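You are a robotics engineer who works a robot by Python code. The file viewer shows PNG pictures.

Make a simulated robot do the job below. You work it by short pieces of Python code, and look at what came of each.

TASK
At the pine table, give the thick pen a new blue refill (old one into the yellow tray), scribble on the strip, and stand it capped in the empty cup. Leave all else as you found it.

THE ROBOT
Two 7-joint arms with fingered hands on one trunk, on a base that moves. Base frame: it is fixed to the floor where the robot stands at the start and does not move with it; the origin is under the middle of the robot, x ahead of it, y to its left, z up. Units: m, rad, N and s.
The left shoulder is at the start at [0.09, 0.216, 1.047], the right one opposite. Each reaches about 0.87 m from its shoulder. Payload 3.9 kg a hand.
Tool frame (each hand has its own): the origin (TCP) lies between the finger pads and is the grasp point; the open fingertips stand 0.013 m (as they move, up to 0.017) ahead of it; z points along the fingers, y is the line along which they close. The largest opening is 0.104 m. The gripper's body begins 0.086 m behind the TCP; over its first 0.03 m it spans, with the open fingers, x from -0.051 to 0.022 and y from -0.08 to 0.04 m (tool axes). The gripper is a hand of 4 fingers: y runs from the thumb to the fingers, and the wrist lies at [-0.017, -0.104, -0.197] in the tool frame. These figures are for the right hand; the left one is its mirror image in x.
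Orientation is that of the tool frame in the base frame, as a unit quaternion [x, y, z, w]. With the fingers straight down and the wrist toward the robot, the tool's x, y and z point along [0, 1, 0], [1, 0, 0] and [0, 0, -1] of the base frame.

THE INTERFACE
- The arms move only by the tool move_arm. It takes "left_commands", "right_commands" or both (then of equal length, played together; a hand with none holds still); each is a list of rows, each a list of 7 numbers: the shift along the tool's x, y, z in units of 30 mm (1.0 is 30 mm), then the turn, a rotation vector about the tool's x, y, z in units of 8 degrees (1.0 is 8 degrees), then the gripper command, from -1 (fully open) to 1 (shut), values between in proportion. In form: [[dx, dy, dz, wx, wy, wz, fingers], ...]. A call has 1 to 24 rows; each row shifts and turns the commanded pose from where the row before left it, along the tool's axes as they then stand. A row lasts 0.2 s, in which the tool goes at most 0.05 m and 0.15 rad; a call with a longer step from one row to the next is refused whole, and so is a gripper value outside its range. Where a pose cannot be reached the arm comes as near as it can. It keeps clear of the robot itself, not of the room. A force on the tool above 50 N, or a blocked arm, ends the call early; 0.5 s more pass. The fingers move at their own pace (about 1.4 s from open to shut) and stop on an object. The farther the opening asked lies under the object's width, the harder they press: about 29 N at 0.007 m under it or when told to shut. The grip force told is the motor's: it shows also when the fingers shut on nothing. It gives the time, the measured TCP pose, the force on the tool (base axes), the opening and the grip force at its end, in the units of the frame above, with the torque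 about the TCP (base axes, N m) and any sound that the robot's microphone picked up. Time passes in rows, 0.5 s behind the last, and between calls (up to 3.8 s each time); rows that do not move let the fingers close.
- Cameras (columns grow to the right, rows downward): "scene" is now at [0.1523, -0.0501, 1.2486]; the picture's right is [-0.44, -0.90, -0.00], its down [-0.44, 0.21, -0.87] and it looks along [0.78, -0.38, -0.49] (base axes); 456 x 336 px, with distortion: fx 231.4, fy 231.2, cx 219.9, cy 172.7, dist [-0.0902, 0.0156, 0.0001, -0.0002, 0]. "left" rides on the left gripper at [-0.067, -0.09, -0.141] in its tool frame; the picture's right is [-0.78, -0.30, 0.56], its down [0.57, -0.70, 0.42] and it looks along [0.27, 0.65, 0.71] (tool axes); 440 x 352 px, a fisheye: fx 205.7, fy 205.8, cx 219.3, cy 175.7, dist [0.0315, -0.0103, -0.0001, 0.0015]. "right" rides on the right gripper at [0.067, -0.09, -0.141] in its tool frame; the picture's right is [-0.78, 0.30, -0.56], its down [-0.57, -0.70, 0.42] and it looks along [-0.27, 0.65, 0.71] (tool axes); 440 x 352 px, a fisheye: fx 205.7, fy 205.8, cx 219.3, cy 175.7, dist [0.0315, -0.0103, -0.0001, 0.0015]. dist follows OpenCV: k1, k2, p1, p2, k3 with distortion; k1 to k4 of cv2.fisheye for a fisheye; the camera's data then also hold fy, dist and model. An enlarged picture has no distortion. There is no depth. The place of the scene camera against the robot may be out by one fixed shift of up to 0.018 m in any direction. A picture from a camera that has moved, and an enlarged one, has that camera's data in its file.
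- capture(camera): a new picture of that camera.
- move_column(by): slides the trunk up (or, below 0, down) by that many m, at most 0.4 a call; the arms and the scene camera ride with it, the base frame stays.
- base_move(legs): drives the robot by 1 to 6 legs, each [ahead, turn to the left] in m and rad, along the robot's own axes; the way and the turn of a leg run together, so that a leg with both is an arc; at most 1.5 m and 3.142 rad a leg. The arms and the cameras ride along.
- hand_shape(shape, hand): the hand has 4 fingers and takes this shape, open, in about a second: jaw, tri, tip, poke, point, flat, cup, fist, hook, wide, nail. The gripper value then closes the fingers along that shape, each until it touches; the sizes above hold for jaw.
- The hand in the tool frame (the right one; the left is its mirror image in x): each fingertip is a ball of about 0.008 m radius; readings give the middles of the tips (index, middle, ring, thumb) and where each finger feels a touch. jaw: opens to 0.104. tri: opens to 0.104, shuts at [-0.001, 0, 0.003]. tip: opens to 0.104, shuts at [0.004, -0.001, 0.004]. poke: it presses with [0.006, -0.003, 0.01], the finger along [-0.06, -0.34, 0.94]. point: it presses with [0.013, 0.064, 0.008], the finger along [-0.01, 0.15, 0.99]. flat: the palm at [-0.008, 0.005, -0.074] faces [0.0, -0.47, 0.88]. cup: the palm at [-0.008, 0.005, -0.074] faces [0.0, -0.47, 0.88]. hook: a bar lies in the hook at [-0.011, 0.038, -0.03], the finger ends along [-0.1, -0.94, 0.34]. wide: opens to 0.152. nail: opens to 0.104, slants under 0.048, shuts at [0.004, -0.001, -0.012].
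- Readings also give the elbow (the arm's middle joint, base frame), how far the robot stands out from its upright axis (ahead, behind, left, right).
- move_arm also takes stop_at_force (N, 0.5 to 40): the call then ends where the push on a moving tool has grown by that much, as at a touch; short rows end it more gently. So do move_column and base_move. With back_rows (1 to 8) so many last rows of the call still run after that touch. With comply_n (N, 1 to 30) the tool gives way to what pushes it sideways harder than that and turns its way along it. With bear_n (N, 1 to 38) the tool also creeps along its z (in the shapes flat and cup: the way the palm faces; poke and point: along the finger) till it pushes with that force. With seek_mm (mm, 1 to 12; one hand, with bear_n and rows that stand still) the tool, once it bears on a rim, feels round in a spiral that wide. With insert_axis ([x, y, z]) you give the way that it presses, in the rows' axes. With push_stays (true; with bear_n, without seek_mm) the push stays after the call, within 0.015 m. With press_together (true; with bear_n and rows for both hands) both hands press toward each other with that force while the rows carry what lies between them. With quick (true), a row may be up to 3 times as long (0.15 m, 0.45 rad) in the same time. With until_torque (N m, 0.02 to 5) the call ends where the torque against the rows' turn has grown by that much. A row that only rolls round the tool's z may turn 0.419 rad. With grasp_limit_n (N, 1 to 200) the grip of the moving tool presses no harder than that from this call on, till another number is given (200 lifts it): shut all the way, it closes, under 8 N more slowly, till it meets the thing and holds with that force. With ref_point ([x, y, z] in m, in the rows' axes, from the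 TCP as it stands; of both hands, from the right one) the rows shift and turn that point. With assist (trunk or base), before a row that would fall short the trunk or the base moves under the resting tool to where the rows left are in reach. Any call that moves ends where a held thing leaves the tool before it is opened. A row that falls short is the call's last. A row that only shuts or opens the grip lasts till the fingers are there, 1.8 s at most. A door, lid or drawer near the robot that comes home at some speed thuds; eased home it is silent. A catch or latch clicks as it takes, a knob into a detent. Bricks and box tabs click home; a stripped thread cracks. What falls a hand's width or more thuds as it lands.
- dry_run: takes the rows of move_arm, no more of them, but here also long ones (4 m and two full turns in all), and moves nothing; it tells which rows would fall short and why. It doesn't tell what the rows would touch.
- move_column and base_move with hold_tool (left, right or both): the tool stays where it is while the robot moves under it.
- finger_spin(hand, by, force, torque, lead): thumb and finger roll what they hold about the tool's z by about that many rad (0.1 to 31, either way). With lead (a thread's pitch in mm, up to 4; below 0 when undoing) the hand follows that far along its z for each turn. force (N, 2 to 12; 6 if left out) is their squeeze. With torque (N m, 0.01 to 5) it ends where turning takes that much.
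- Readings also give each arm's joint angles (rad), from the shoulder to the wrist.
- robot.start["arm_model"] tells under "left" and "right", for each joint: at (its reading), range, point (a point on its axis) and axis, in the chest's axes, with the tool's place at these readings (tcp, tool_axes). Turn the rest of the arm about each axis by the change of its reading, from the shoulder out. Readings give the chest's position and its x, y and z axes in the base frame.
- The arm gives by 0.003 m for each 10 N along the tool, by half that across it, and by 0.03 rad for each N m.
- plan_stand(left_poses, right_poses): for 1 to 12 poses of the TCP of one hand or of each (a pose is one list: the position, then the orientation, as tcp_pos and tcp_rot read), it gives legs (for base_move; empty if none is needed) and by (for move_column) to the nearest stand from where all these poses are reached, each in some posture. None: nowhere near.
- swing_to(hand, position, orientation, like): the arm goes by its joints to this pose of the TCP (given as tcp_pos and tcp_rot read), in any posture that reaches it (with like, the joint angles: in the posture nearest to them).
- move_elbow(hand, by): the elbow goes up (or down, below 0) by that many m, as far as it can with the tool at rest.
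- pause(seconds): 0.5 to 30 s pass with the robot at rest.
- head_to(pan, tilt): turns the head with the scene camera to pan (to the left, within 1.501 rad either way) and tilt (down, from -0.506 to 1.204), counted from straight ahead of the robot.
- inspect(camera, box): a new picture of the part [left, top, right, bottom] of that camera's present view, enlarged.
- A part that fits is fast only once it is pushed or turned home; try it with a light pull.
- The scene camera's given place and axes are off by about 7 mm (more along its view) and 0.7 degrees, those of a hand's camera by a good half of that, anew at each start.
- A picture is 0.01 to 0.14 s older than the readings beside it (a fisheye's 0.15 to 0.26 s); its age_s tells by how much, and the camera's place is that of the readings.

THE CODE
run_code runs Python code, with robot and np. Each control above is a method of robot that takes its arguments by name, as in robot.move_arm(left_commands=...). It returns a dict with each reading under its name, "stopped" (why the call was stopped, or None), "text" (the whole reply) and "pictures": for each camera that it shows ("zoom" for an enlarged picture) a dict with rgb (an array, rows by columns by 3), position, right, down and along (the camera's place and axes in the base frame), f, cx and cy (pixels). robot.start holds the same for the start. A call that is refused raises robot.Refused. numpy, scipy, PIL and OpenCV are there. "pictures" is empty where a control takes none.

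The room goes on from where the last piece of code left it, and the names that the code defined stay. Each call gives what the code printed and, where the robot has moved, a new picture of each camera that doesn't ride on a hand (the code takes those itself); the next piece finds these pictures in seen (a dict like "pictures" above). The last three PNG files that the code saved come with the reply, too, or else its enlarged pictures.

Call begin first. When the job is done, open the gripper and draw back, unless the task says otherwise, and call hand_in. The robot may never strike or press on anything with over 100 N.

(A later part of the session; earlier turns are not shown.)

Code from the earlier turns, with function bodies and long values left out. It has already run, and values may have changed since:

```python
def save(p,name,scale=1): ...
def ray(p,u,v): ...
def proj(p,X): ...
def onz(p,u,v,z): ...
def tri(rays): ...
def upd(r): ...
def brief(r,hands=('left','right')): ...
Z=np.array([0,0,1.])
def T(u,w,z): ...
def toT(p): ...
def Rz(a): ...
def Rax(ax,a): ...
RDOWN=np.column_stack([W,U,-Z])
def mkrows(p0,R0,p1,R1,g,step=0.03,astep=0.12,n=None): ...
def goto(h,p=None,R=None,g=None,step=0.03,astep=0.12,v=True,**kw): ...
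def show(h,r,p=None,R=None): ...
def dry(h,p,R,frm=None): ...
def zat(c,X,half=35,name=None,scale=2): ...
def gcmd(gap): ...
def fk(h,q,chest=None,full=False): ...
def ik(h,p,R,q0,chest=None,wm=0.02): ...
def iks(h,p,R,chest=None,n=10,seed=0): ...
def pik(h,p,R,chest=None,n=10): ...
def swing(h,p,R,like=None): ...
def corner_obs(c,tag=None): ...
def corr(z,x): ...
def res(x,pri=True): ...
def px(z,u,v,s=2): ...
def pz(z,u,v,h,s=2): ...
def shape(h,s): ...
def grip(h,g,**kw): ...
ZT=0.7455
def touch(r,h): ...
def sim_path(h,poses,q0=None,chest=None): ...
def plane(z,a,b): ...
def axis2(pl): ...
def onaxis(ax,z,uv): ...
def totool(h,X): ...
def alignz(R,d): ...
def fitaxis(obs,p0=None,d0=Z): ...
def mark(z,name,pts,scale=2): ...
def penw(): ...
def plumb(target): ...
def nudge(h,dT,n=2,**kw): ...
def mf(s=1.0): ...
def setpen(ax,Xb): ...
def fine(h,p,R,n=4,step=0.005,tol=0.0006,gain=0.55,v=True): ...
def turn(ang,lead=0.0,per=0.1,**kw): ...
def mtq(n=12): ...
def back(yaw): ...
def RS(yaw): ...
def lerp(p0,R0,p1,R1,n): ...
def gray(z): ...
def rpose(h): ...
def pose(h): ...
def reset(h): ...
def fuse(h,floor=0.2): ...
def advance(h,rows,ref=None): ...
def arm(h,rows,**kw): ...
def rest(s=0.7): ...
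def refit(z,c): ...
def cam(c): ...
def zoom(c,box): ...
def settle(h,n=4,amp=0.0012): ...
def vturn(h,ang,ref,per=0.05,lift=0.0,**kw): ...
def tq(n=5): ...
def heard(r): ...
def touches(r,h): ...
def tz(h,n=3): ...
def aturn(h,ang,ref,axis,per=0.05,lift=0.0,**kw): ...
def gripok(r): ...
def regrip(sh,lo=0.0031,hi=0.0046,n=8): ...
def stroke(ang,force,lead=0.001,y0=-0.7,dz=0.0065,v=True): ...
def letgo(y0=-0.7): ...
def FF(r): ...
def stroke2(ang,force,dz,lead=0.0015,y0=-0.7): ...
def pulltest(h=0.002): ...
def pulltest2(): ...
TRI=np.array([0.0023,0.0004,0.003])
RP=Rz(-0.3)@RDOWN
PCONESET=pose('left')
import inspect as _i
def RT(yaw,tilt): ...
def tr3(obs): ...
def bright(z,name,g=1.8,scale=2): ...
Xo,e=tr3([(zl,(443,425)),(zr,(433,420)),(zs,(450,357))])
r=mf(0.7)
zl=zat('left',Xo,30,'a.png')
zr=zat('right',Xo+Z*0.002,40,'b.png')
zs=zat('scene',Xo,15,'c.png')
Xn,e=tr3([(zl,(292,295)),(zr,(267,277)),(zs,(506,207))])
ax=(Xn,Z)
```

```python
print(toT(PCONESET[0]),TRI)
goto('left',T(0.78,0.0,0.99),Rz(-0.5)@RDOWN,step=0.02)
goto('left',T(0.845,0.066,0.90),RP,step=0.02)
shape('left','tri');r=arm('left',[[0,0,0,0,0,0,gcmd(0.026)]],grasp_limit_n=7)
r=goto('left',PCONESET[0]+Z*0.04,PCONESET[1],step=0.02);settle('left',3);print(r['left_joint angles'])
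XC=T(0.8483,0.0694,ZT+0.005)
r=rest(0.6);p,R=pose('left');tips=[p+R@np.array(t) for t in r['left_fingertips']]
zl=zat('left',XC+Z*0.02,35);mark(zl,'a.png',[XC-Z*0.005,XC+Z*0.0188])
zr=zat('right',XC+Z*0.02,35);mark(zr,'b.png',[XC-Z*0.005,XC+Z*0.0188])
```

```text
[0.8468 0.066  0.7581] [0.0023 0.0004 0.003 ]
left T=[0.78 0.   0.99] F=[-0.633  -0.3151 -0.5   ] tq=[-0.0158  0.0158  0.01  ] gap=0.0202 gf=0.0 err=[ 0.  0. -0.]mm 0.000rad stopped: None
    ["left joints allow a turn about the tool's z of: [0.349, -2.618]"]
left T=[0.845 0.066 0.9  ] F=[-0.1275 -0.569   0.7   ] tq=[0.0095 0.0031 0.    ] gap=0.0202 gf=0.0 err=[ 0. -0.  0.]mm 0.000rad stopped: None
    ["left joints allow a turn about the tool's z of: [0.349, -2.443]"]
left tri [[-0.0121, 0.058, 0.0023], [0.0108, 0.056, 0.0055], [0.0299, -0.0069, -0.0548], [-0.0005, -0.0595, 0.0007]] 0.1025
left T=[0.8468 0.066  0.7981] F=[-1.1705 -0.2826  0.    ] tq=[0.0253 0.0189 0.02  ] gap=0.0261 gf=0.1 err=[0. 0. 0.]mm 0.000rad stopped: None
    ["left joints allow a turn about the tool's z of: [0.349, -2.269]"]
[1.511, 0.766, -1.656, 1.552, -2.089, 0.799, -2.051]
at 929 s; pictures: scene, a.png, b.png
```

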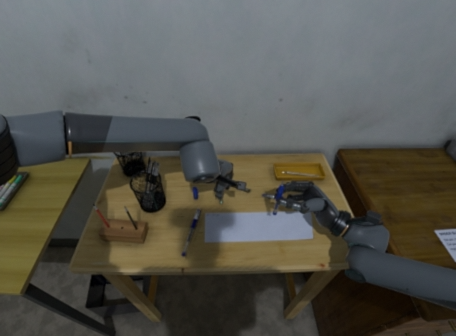

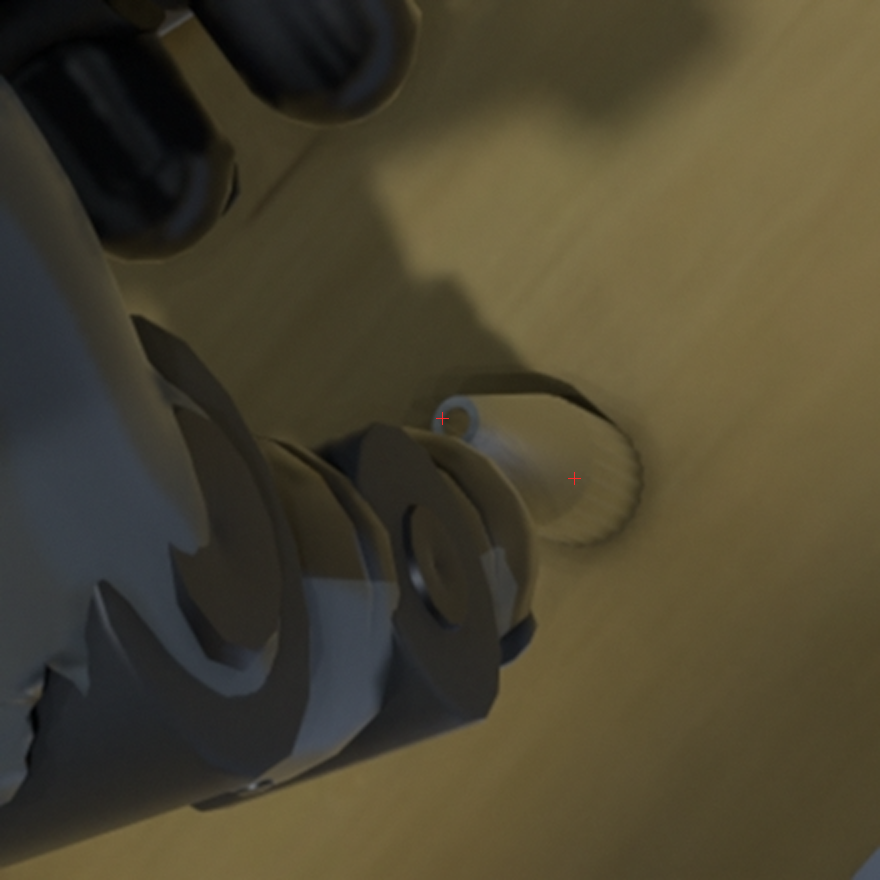

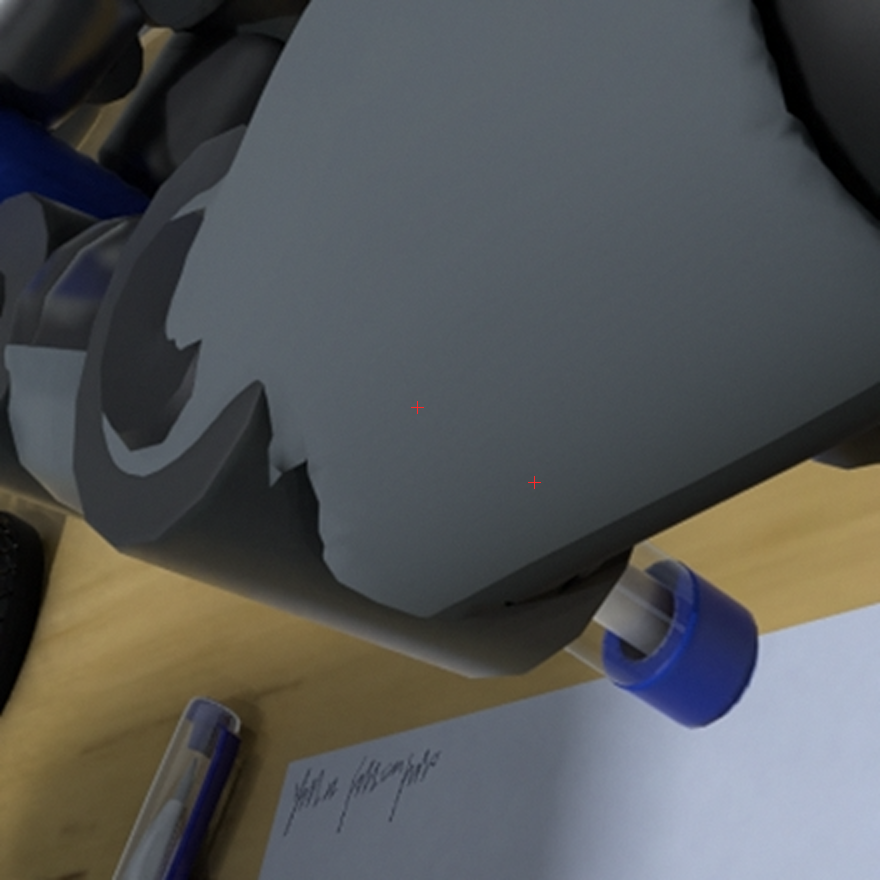

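```python
goto('left',PCONESET[0]+Z*0.004,PCONESET[1],step=0.01)
r=goto('left',PCONESET[0]+Z*0.0003,PCONESET[1],step=0.001,stop_at_force=2);mf(0.6)
r=arm('left',[[0,0,0,0,0,0,gcmd(g)] for g in (0.022,0.018,0.015)],grasp_limit_n=6)
r=arm('left',[[0,0,0,0,0,0,1.0]],grasp_limit_n=6);r=mf(0.7);print(r['left_fingertips'])
zl=zat('left',XC+Z*0.005,30,'a.png');zs=zat('scene',XC+Z*0.005,15,'b.png')
```

```text
left T=[0.8468 0.066  0.7621] F=[-0.0309  0.4112 -0.4   ] tq=[ 0.0063  0.0126 -0.01  ] gap=0.0261 gf=0.1 err=[-0. -0. -0.]mm 0.000rad stopped: None
    ["left joints allow a turn about the tool's z of: [0.349, -2.094]"]
left T=[0.8468 0.066  0.7584] F=[ 0.2848  0.0944 -0.5   ] tq=[ 0.0222  0.0284 -0.01  ] gap=0.0261 gf=0.1 err=[-0. -0.  0.]mm 0.000rad stopped: None
    ["left joints allow a turn about the tool's z of: [0.349, -2.094]"]
meanF L [ 0.0796  0.3003 -0.21  ] R [-0.0698 -0.139  -0.24  ] L [0.847  0.0663 0.7586] R [ 0.7605 -0.0736  0.8827] gaps 0.0261 0.0063 gf 0.0 15.9
    [] ['right_touch: [[0.0081, 0.004, 0.0047], [-0.0105, 0.0043, 0.0031], -, [-0.001, -0.0081, 0.0023]]']
meanF L [-0.1832  0.1078  0.51  ] R [-0.3609 -0.2144 -0.42  ] L [0.847  0.0663 0.7586] R [ 0.7605 -0.0736  0.8827] gaps 0.0015 0.0063 gf 3.9 15.7
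    ['left_touch: [[-0.0009, 0.0021, 0.0046], [0.008, 0.0064, 0.0048], -, [0.0027, -0.0032, 0.0033]]'] ['right_touch: [[0.0079, 0.0049, 0.004], [-0.0114, 0.0037, 0.0025], -, [0.0003, -0.0083, 0.0035]]']
[[-0.0064, 0.0052, 0.0033], [0.0108, 0.011, 0.0039], [0.0294, -0.0057, -0.0624], [-0.0001, -0.0095, 0.0027]]
at 936 s; pictures: scene, a.png, b.png
```

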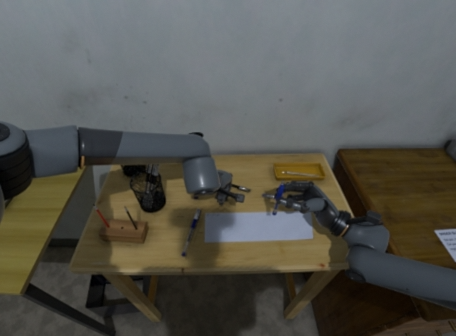

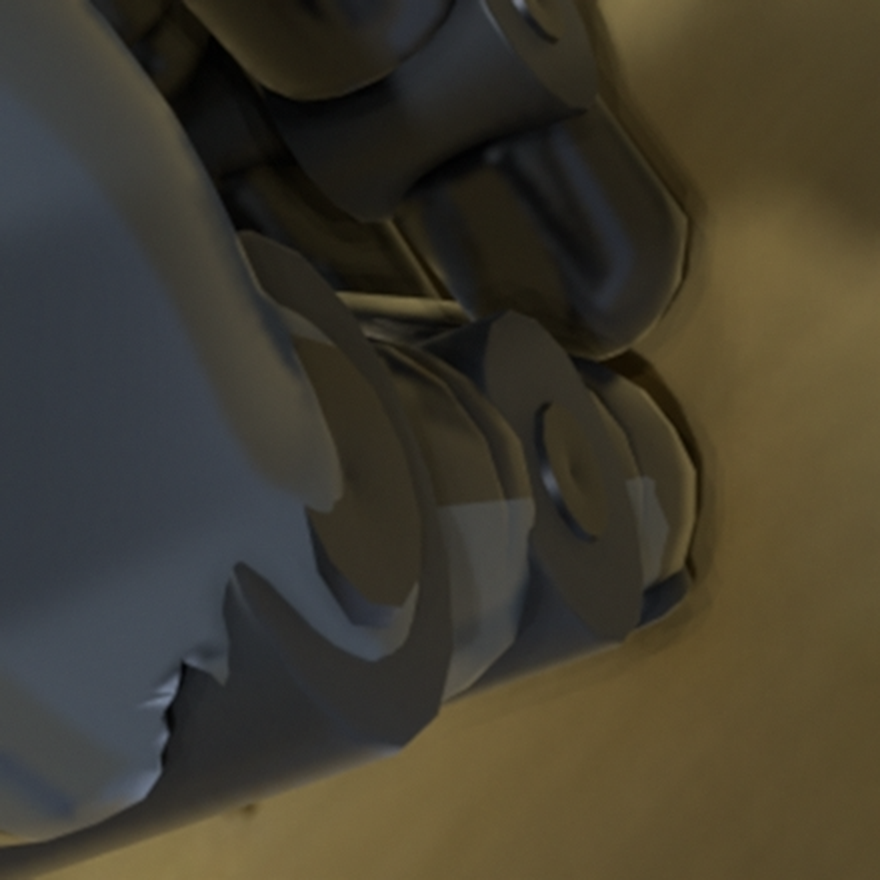

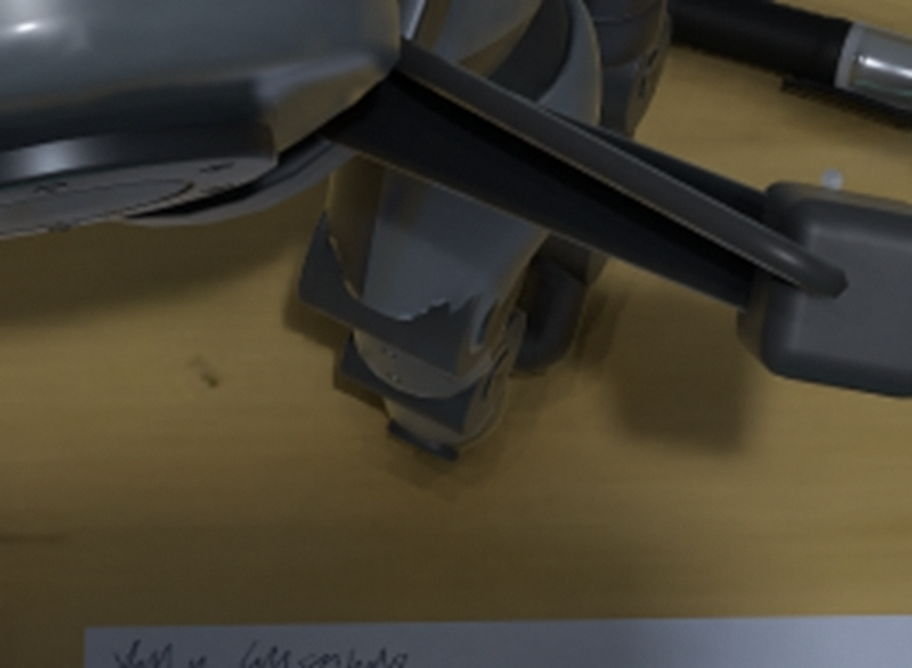

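```python
r=nudge('left',(0,0,0.016),n=3);heard(r);t=tz('left');print(t)
zl=zat('left',XC+Z*0.005,30,'a.png')
CONE=np.array([0.0042,0.0015,0.0128])
goto('left',T(0.845,0.06,0.98),RP,step=0.02)
Ry=Rz(-0.3)@RDOWN
b,d=penw();BL=b+T(0.002,0.001,0)
r=goto('left',BL+Z*0.040-Ry@CONE,Ry,step=0.02);settle('left',2);mf(0.7)
zl=zat('left',b+Z*0.035,30,'a.png');zr=zat('right',b+Z*0.035,35,'b.png');zs=zat('scene',b+Z*0.03,15,'c.png')
```

```text
[[-0.0007  0.003   0.0047]
 [ 0.0082  0.0062  0.0053]
 [    nan     nan     nan]
 [ 0.0032 -0.0029  0.0039]]
left T=[0.845 0.06  0.98 ] F=[ 0.1584  0.1578 -0.5   ] tq=[-0.0348  0.0095  0.    ] gap=0.0015 gf=4.4 err=[-0.  0. -0.]mm 0.000rad stopped: None
    ["left joints allow a turn about the tool's z of: [0.349, -2.269]", 'left_touch: [[-0.001, 0.0018, 0.0045], [0.0083, 0.0056, 0.0049], -, [0.0035, -0.0044, 0.0054]]']
left T=[ 0.7565 -0.0716  0.9677] F=[-0.6325  0.0011  0.    ] tq=[ 0.0095  0.0031 -0.03  ] gap=0.0011 gf=4.6 err=[-0. -0.  0.]mm 0.000rad stopped: None
    ["left joints allow a turn about the tool's z of: [0.698, -1.745]", 'left_touch: [[-0.0008, 0.0026, 0.0057], [0.0073, 0.0055, 0.0054], -, [0.0032, -0.0025, 0.0049]]']
meanF L [-0.348  -0.0626  0.16  ] R [-0.0062  0.0506 -0.02  ] L [ 0.7565 -0.0718  0.9678] R [ 0.7604 -0.0736  0.8826] gaps 0.0011 0.0066 gf 4.3 16.2
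    ['left_touch: [[-0.0016, 0.0036, 0.0051], [0.007, 0.0061, 0.0047], -, [0.003, -0.0026, 0.0049]]'] ['right_touch: [[0.0082, 0.0047, 0.0035], [-0.0108, 0.004, 0.0034], -, [-0.0011, -0.0068, 0.0026]]']
at 946 s; pictures: scene, a.png, b.png, c.png
```

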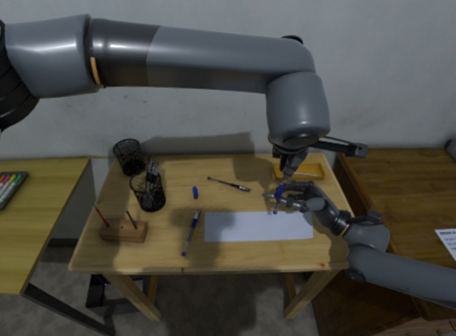

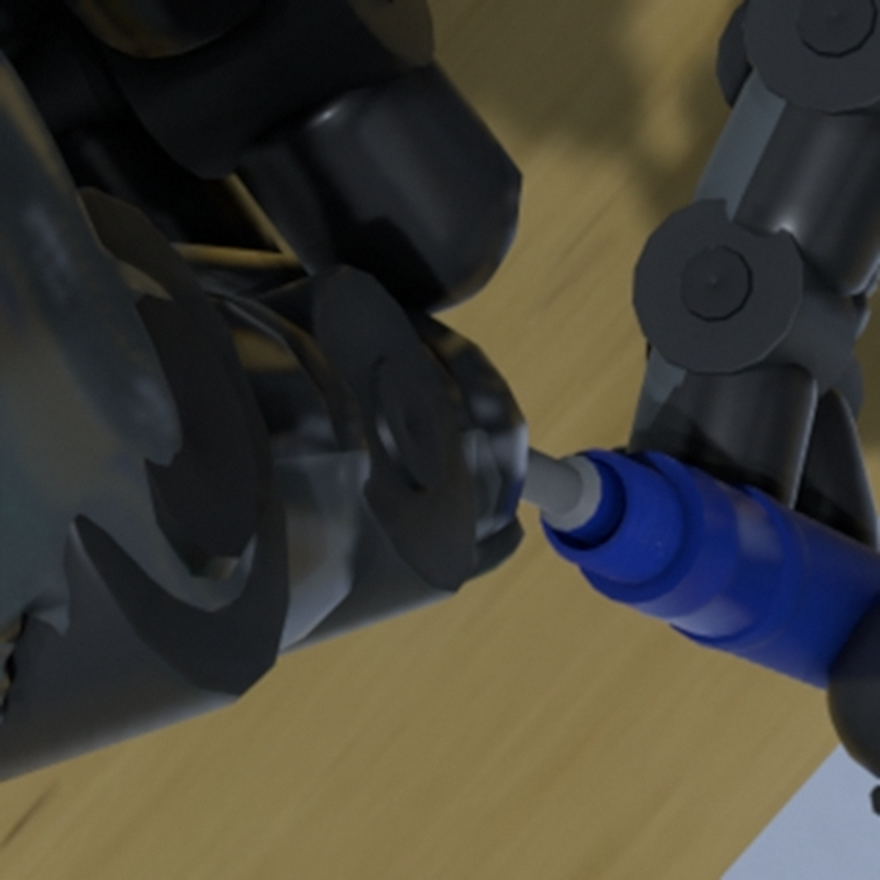

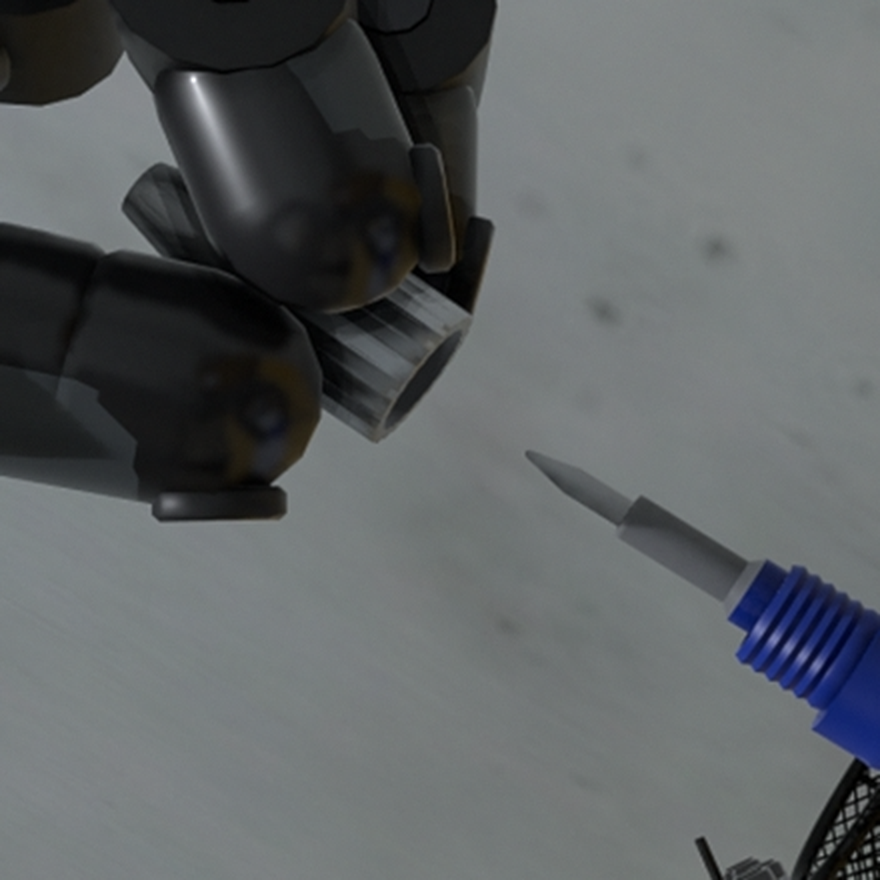

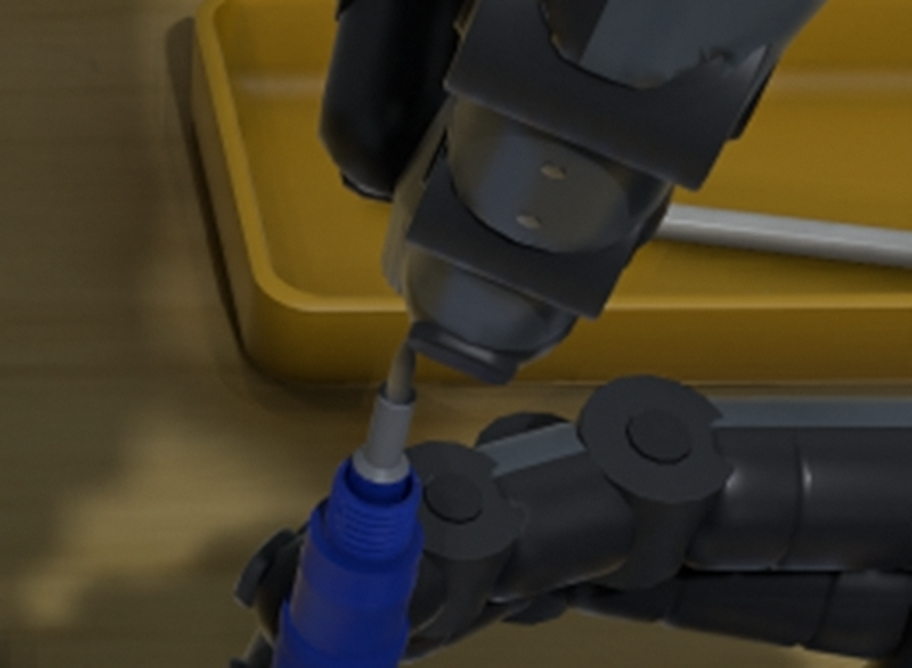

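```python
zrA,zsA,LA=zr,zs,pose('left')
TRI_old=TRI.copy();TRI=np.array([0.0042,0.0015,0.003])
r=back(0.6);heard(r);settle('left',2);r=mf(0.7);print(r['left_joint angles'])
zl=zat('left',b+Z*0.035,30,'a.png');zr=zat('right',b+Z*0.035,35,'b.png');zs=zat('scene',b+Z*0.03,12);bright(zs,'c.png')
```

```text
meanF L [-0.2369  0.1743  0.28  ] R [-0.0889 -0.1769 -0.44  ] L [ 0.7602 -0.0724  0.9677] R [ 0.7604 -0.0736  0.8826] gaps 0.0011 0.007 gf 4.3 15.7
    ['left_touch: [[-0.0013, 0.0019, 0.0037], [0.0081, 0.0056, 0.0048], -, [0.0032, -0.0034, 0.005]]'] ['right_touch: [[0.0071, 0.0048, 0.0037], [-0.0113, 0.0047, 0.0031], -, [0.0003, -0.0074, 0.003]]']
[1.974, 0.276, -1.545, 1.292, -1.716, 1.651, -1.173]
at 951 s; pictures: scene, a.png, b.png, c.png
```

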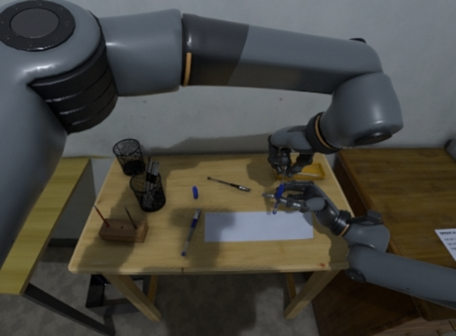

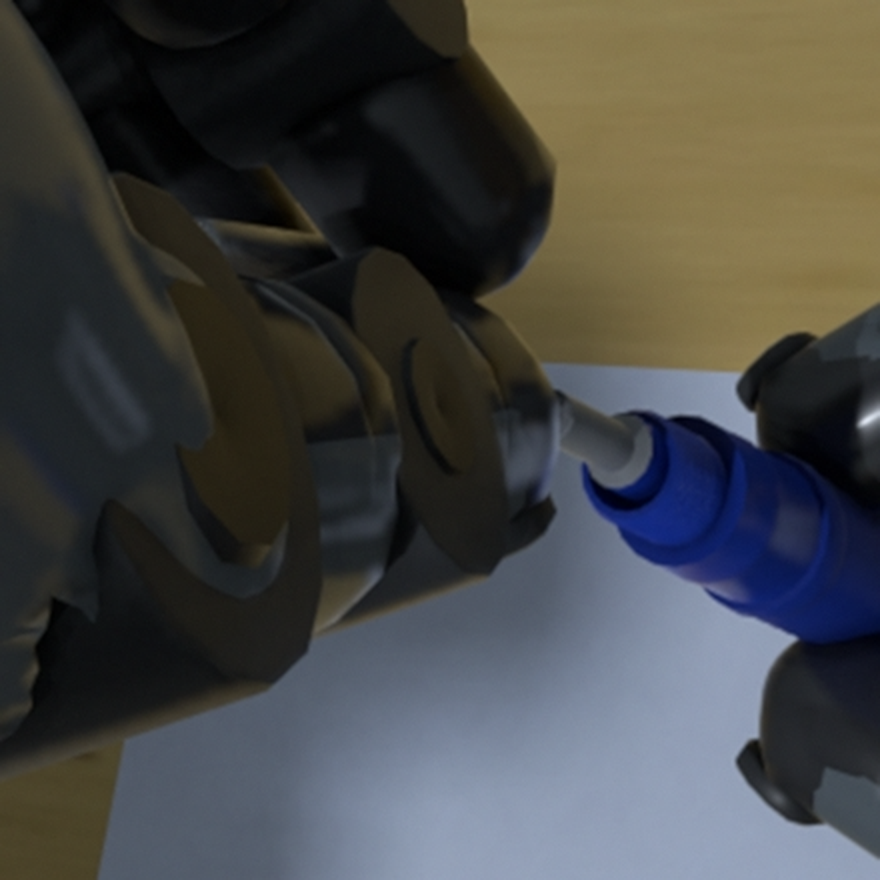

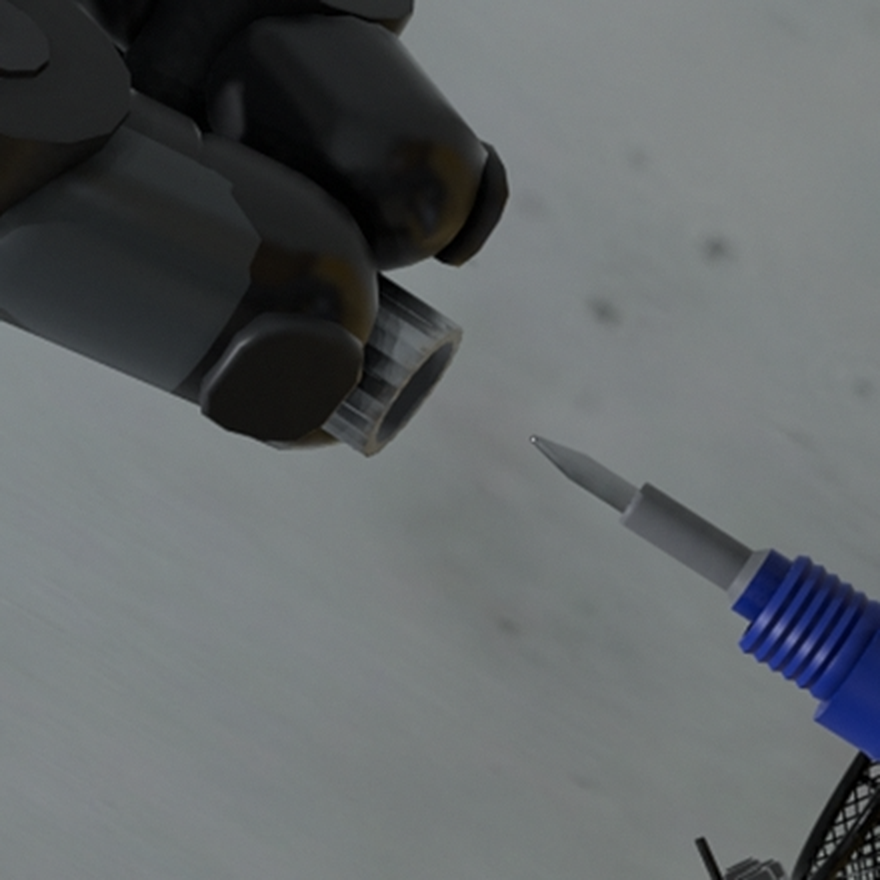

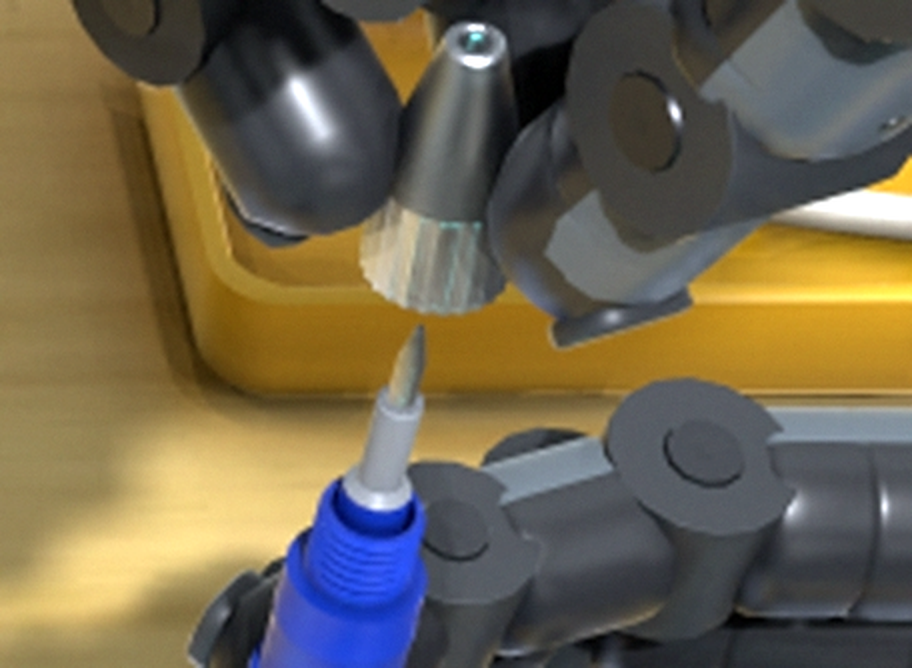

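```python
Xc,e=tr3([(zr,(414,391)),(zs,(436,255))]);Xth,e2=tr3([(zr,(772,598)),(zs,(373,505))]);Xn,e3=tr3([(zr,(532,438)),(zs,(421,326))])
print(toT(Xc),toT(Xth),toT(Xn),e,e2,e3)
dv=toT(Xth-Xc);print(dv*1000)
nudge('left',(dv[0],dv[1],0),n=2);rest(0.5)
r=nudge('left',(0,0,dv[2]+0.008),n=8,stop_at_force=1.5);heard(r);mf(0.7)
zr=zat('right',Xth,25,'b.png');zs=zat('scene',Xth+Z*0.005,12);bright(zs,'c.png')
```

```text
[ 0.758  -0.0674  0.9545] [ 0.7589 -0.068   0.9239] [ 0.7592 -0.0683  0.9454] [1.1 1.1] [1.3 1.3] [1.4 1.4]
[  0.9248  -0.6003 -30.6482]
meanF L [-0.1453  0.1204  0.32  ] R [ 0.0153 -0.3004  0.09  ] L [ 0.7611 -0.0729  0.9451] R [ 0.7604 -0.0736  0.8826] gaps 0.0011 0.007 gf 4.5 15.2
    ['left_touch: [[-0.0013, 0.0016, 0.0038], [0.0082, 0.0057, 0.005], -, [0.0033, -0.0029, 0.0055]]'] ['right_touch: [[0.0077, 0.0046, 0.0044], [-0.0114, 0.0046, 0.0032], -, [-0.0002, -0.0068, 0.0028]]']
at 955 s; pictures: scene, b.png, c.png
```

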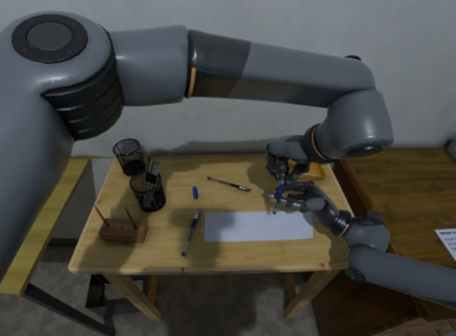

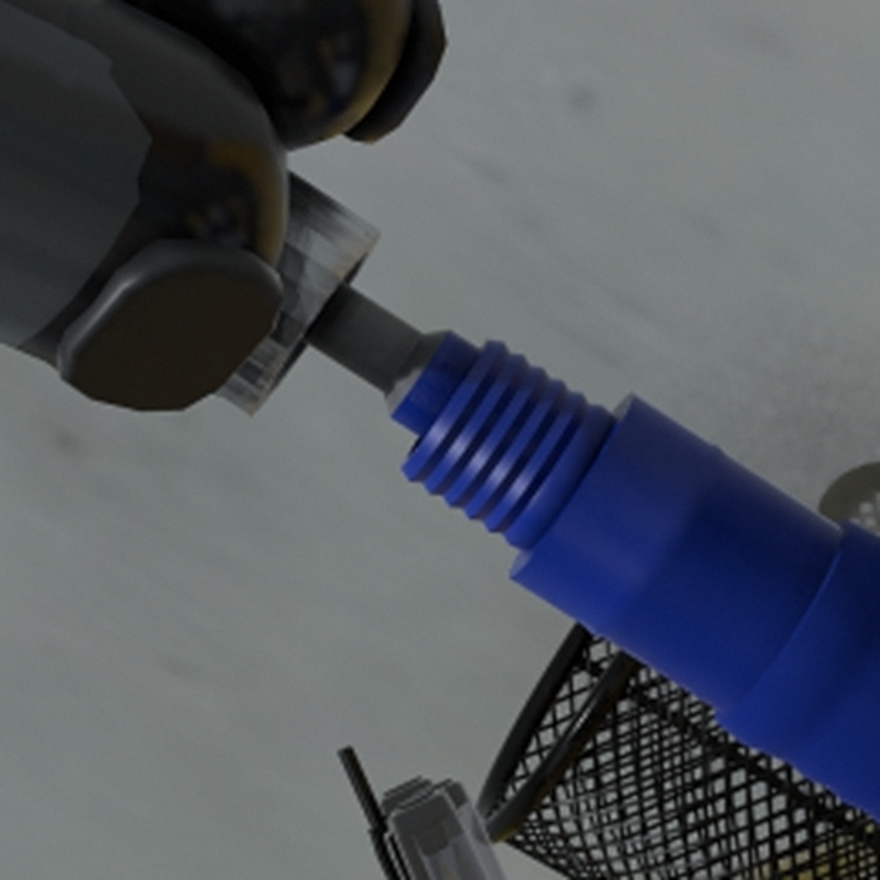

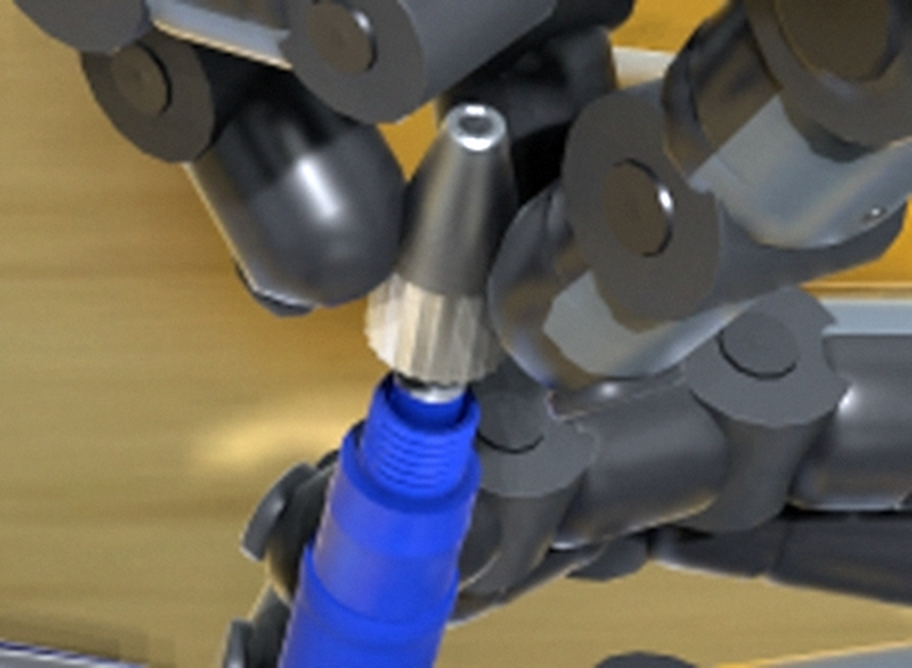

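```python
nudge('left',(0.0003,-0.0003,-0.005),n=4);mf(0.6)
r=nudge('left',(0,0,-0.008),n=16,stop_at_force=1.5);heard(r);mf(0.7)
zr=zat('right',Xth,25,'b.png');zs=zat('scene',Xth+Z*0.005,12);bright(zs,'c.png')
```

```text
meanF L [-0.0413 -0.1296 -0.05  ] R [ 0.2309  0.0028 -0.25  ] L [ 0.7615 -0.0731  0.9404] R [ 0.7604 -0.0736  0.8826] gaps 0.0011 0.007 gf 4.7 15.9
    ['left_touch: [[-0.001, 0.0017, 0.0039], [0.0078, 0.0064, 0.0053], -, [0.0032, -0.0033, 0.0055]]'] ['right_touch: [[0.0077, 0.0049, 0.0041], [-0.011, 0.0045, 0.0034], -, [-0.0004, -0.0063, 0.0034]]']
    [] stopped in row 10 (left hand): the force on the tool changed by as much as was asked; the commanded pose now lies on the row's line, as far along as the tool got
meanF L [0.2817 0.1671 0.63  ] R [ 0.2495 -0.1807 -0.87  ] L [ 0.7612 -0.0738  0.9368] R [ 0.7604 -0.0735  0.8824] gaps 0.0014 0.007 gf 4.3 15.5
    ['left_touch: [[-0.0008, 0.0019, 0.005], [0.0082, 0.005, 0.0053], -, [0.0033, -0.0045, 0.0041]]'] ['right_touch: [[0.0081, 0.0048, 0.0043], [-0.011, 0.0044, 0.0032], -, [-0.0013, -0.0071, 0.0036]]']
at 960 s; pictures: scene, b.png, c.png
```

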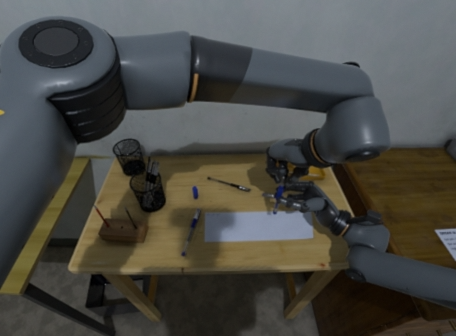

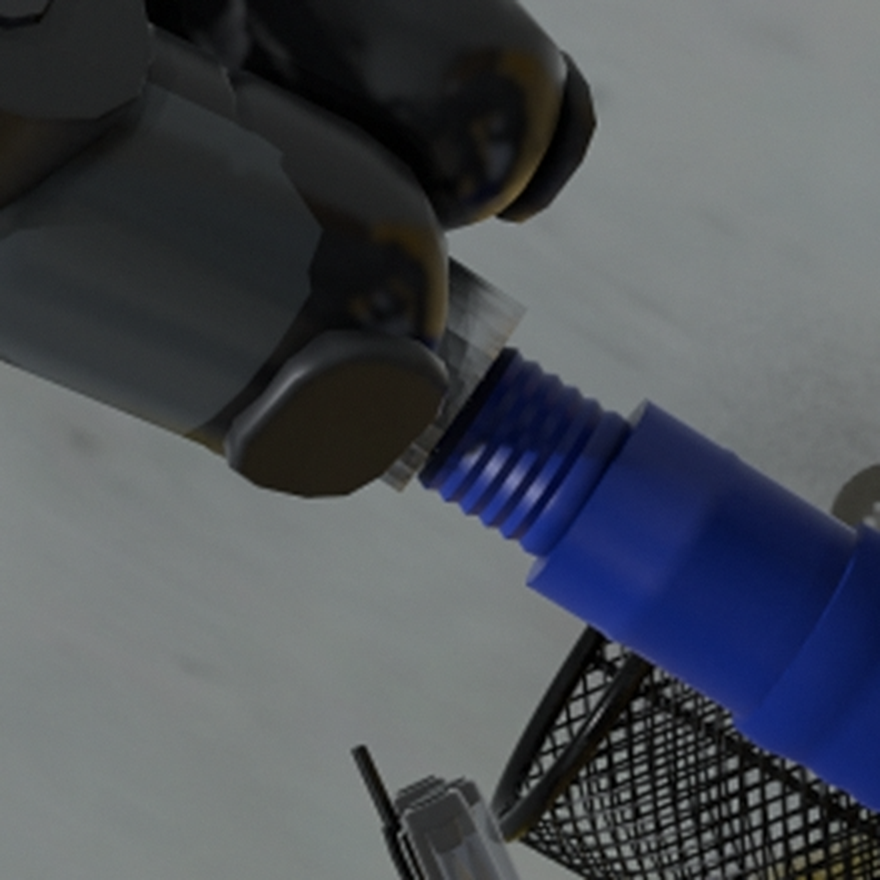

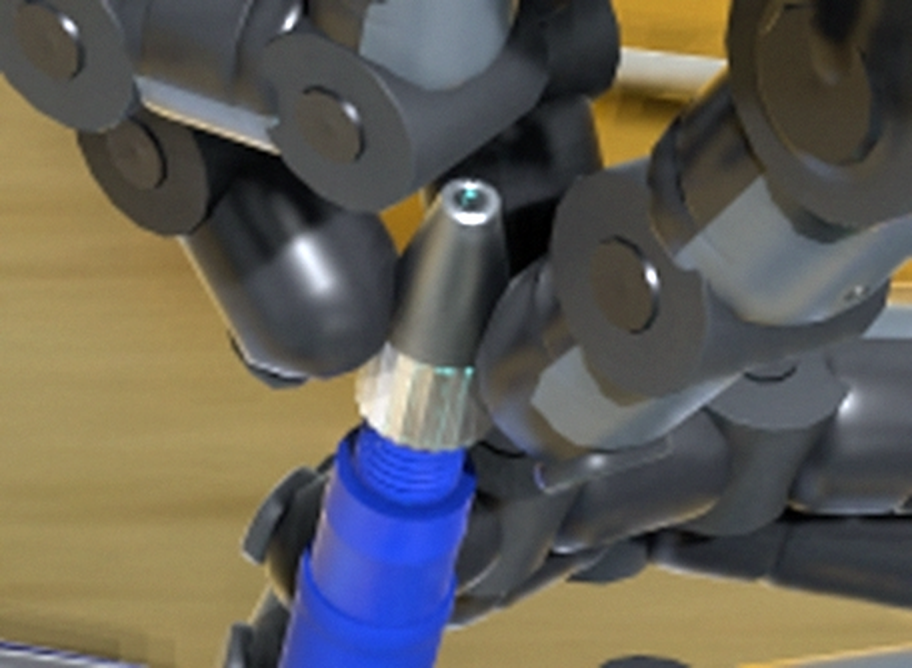

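```python
nudge('left',(-0.0005,0.0005,0),n=1);mf(0.8)
r=nudge('left',(0,0,-0.005),n=10,stop_at_force=1.5);heard(r);mf(0.7)
zr=zat('right',Xth,25,'b.png');zs=zat('scene',Xth+Z*0.005,12);bright(zs,'c.png')
```

```text
meanF L [ 0.1515 -0.171  -0.2   ] R [-0.2719  0.0574 -0.23  ] L [ 0.7602 -0.0737  0.937 ] R [ 0.7604 -0.0735  0.8824] gaps 0.0005 0.007 gf 5.6 16.3
    ['left_touch: [[-0.0013, 0.0024, 0.0036], [0.0071, 0.0055, 0.0051], -, [0.0028, -0.0032, 0.004]]'] ['right_touch: [[0.0082, 0.0048, 0.0043], [-0.0109, 0.0048, 0.0037], -, [-0.0004, -0.0075, 0.0033]]']
meanF L [-0.256   0.0732  1.15  ] R [ 0.2025  0.0882 -1.55  ] L [ 0.7604 -0.0734  0.9321] R [ 0.7604 -0.0735  0.8824] gaps 0.0025 0.007 gf 3.8 15.9
    ['left_touch: [[-0.0011, 0.0019, 0.0048], [0.0084, 0.0051, 0.0048], -, [0.0032, -0.0032, 0.0041]]'] ['right_touch: [[0.0083, 0.0052, 0.0042], [-0.0114, 0.0048, 0.0028], -, [-0.0003, -0.0082, 0.003]]']
at 964 s; pictures: scene, b.png, c.png
```

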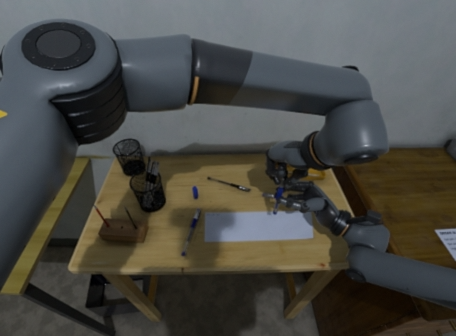

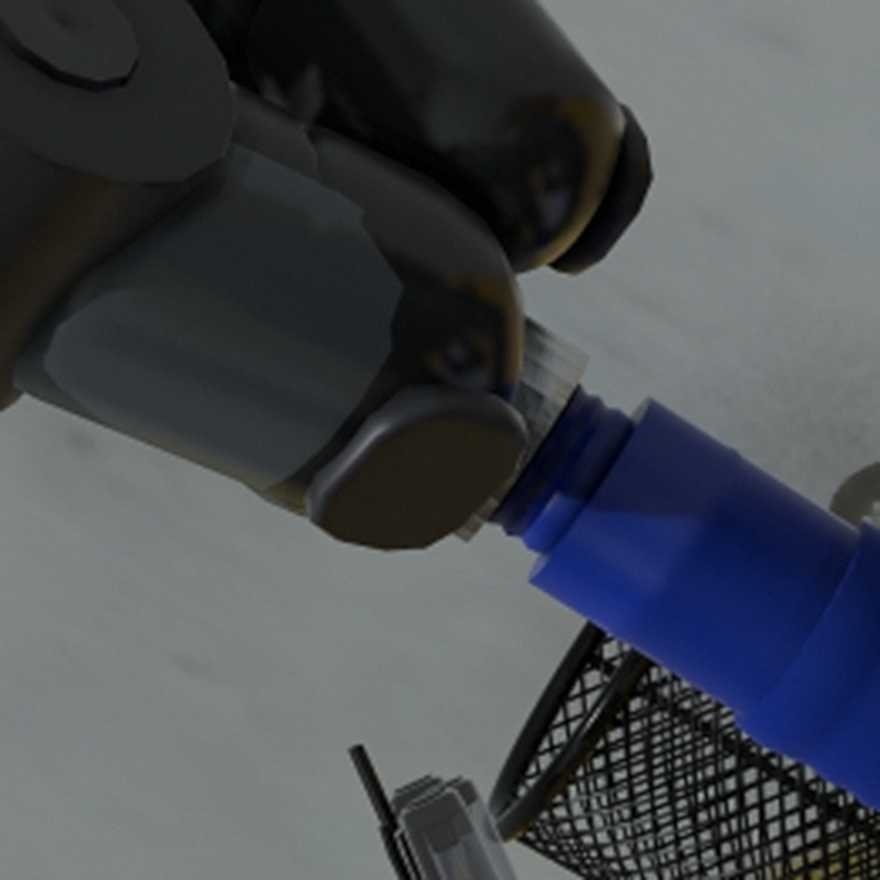

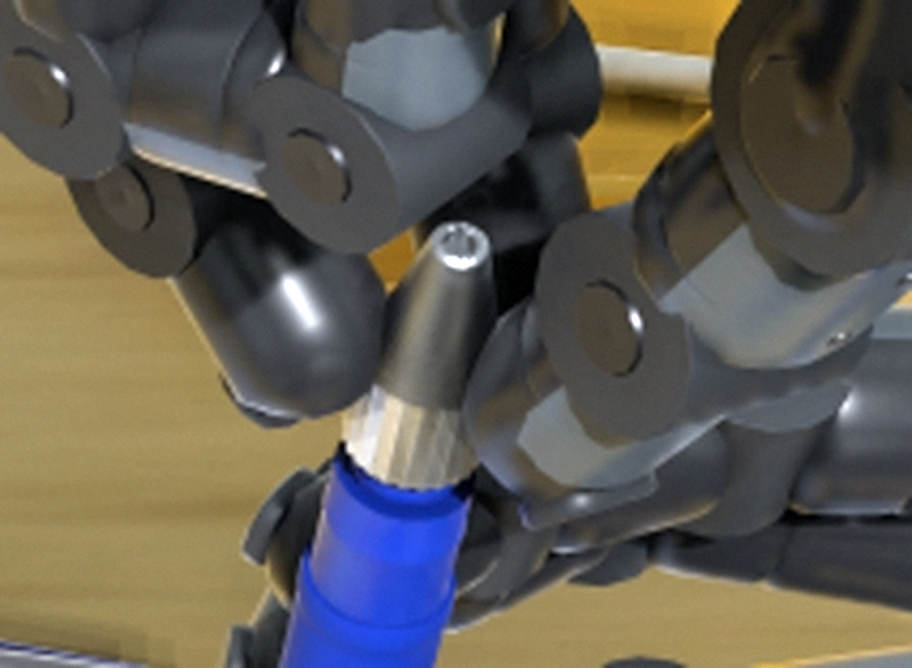

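```python
r=turn(-1.3,0.00125,per=0.08);heard(r);r=mf(0.8)
zr=zat('right',Xth,25,'b.png');zs=zat('scene',Xth+Z*0.005,12);bright(zs,'c.png')
p,R=pose('left');print('axis (left)',toT(p+R@TRI),'pen',toT(penw()[0]))
```

```text
meanF L [-0.5789 -0.1286  1.5   ] R [ 0.3355  0.1639 -1.18  ] L [ 0.7556 -0.071   0.932 ] R [ 0.7604 -0.0735  0.8824] gaps 0.0005 0.007 gf 6.4 16.0
    ['left_touch: [[-0.001, 0.0021, 0.0043], [0.0082, 0.0056, 0.0055], -, [0.0029, -0.0024, 0.0041]]'] ['right_touch: [[0.0079, 0.0049, 0.0038], [-0.011, 0.0035, 0.0032], -, [-0.0009, -0.0065, 0.0028]]']
axis (left) [ 0.7594 -0.0687  0.929 ] pen [ 0.7571 -0.0689  0.9146]
at 969 s; pictures: scene, b.png, c.png
```

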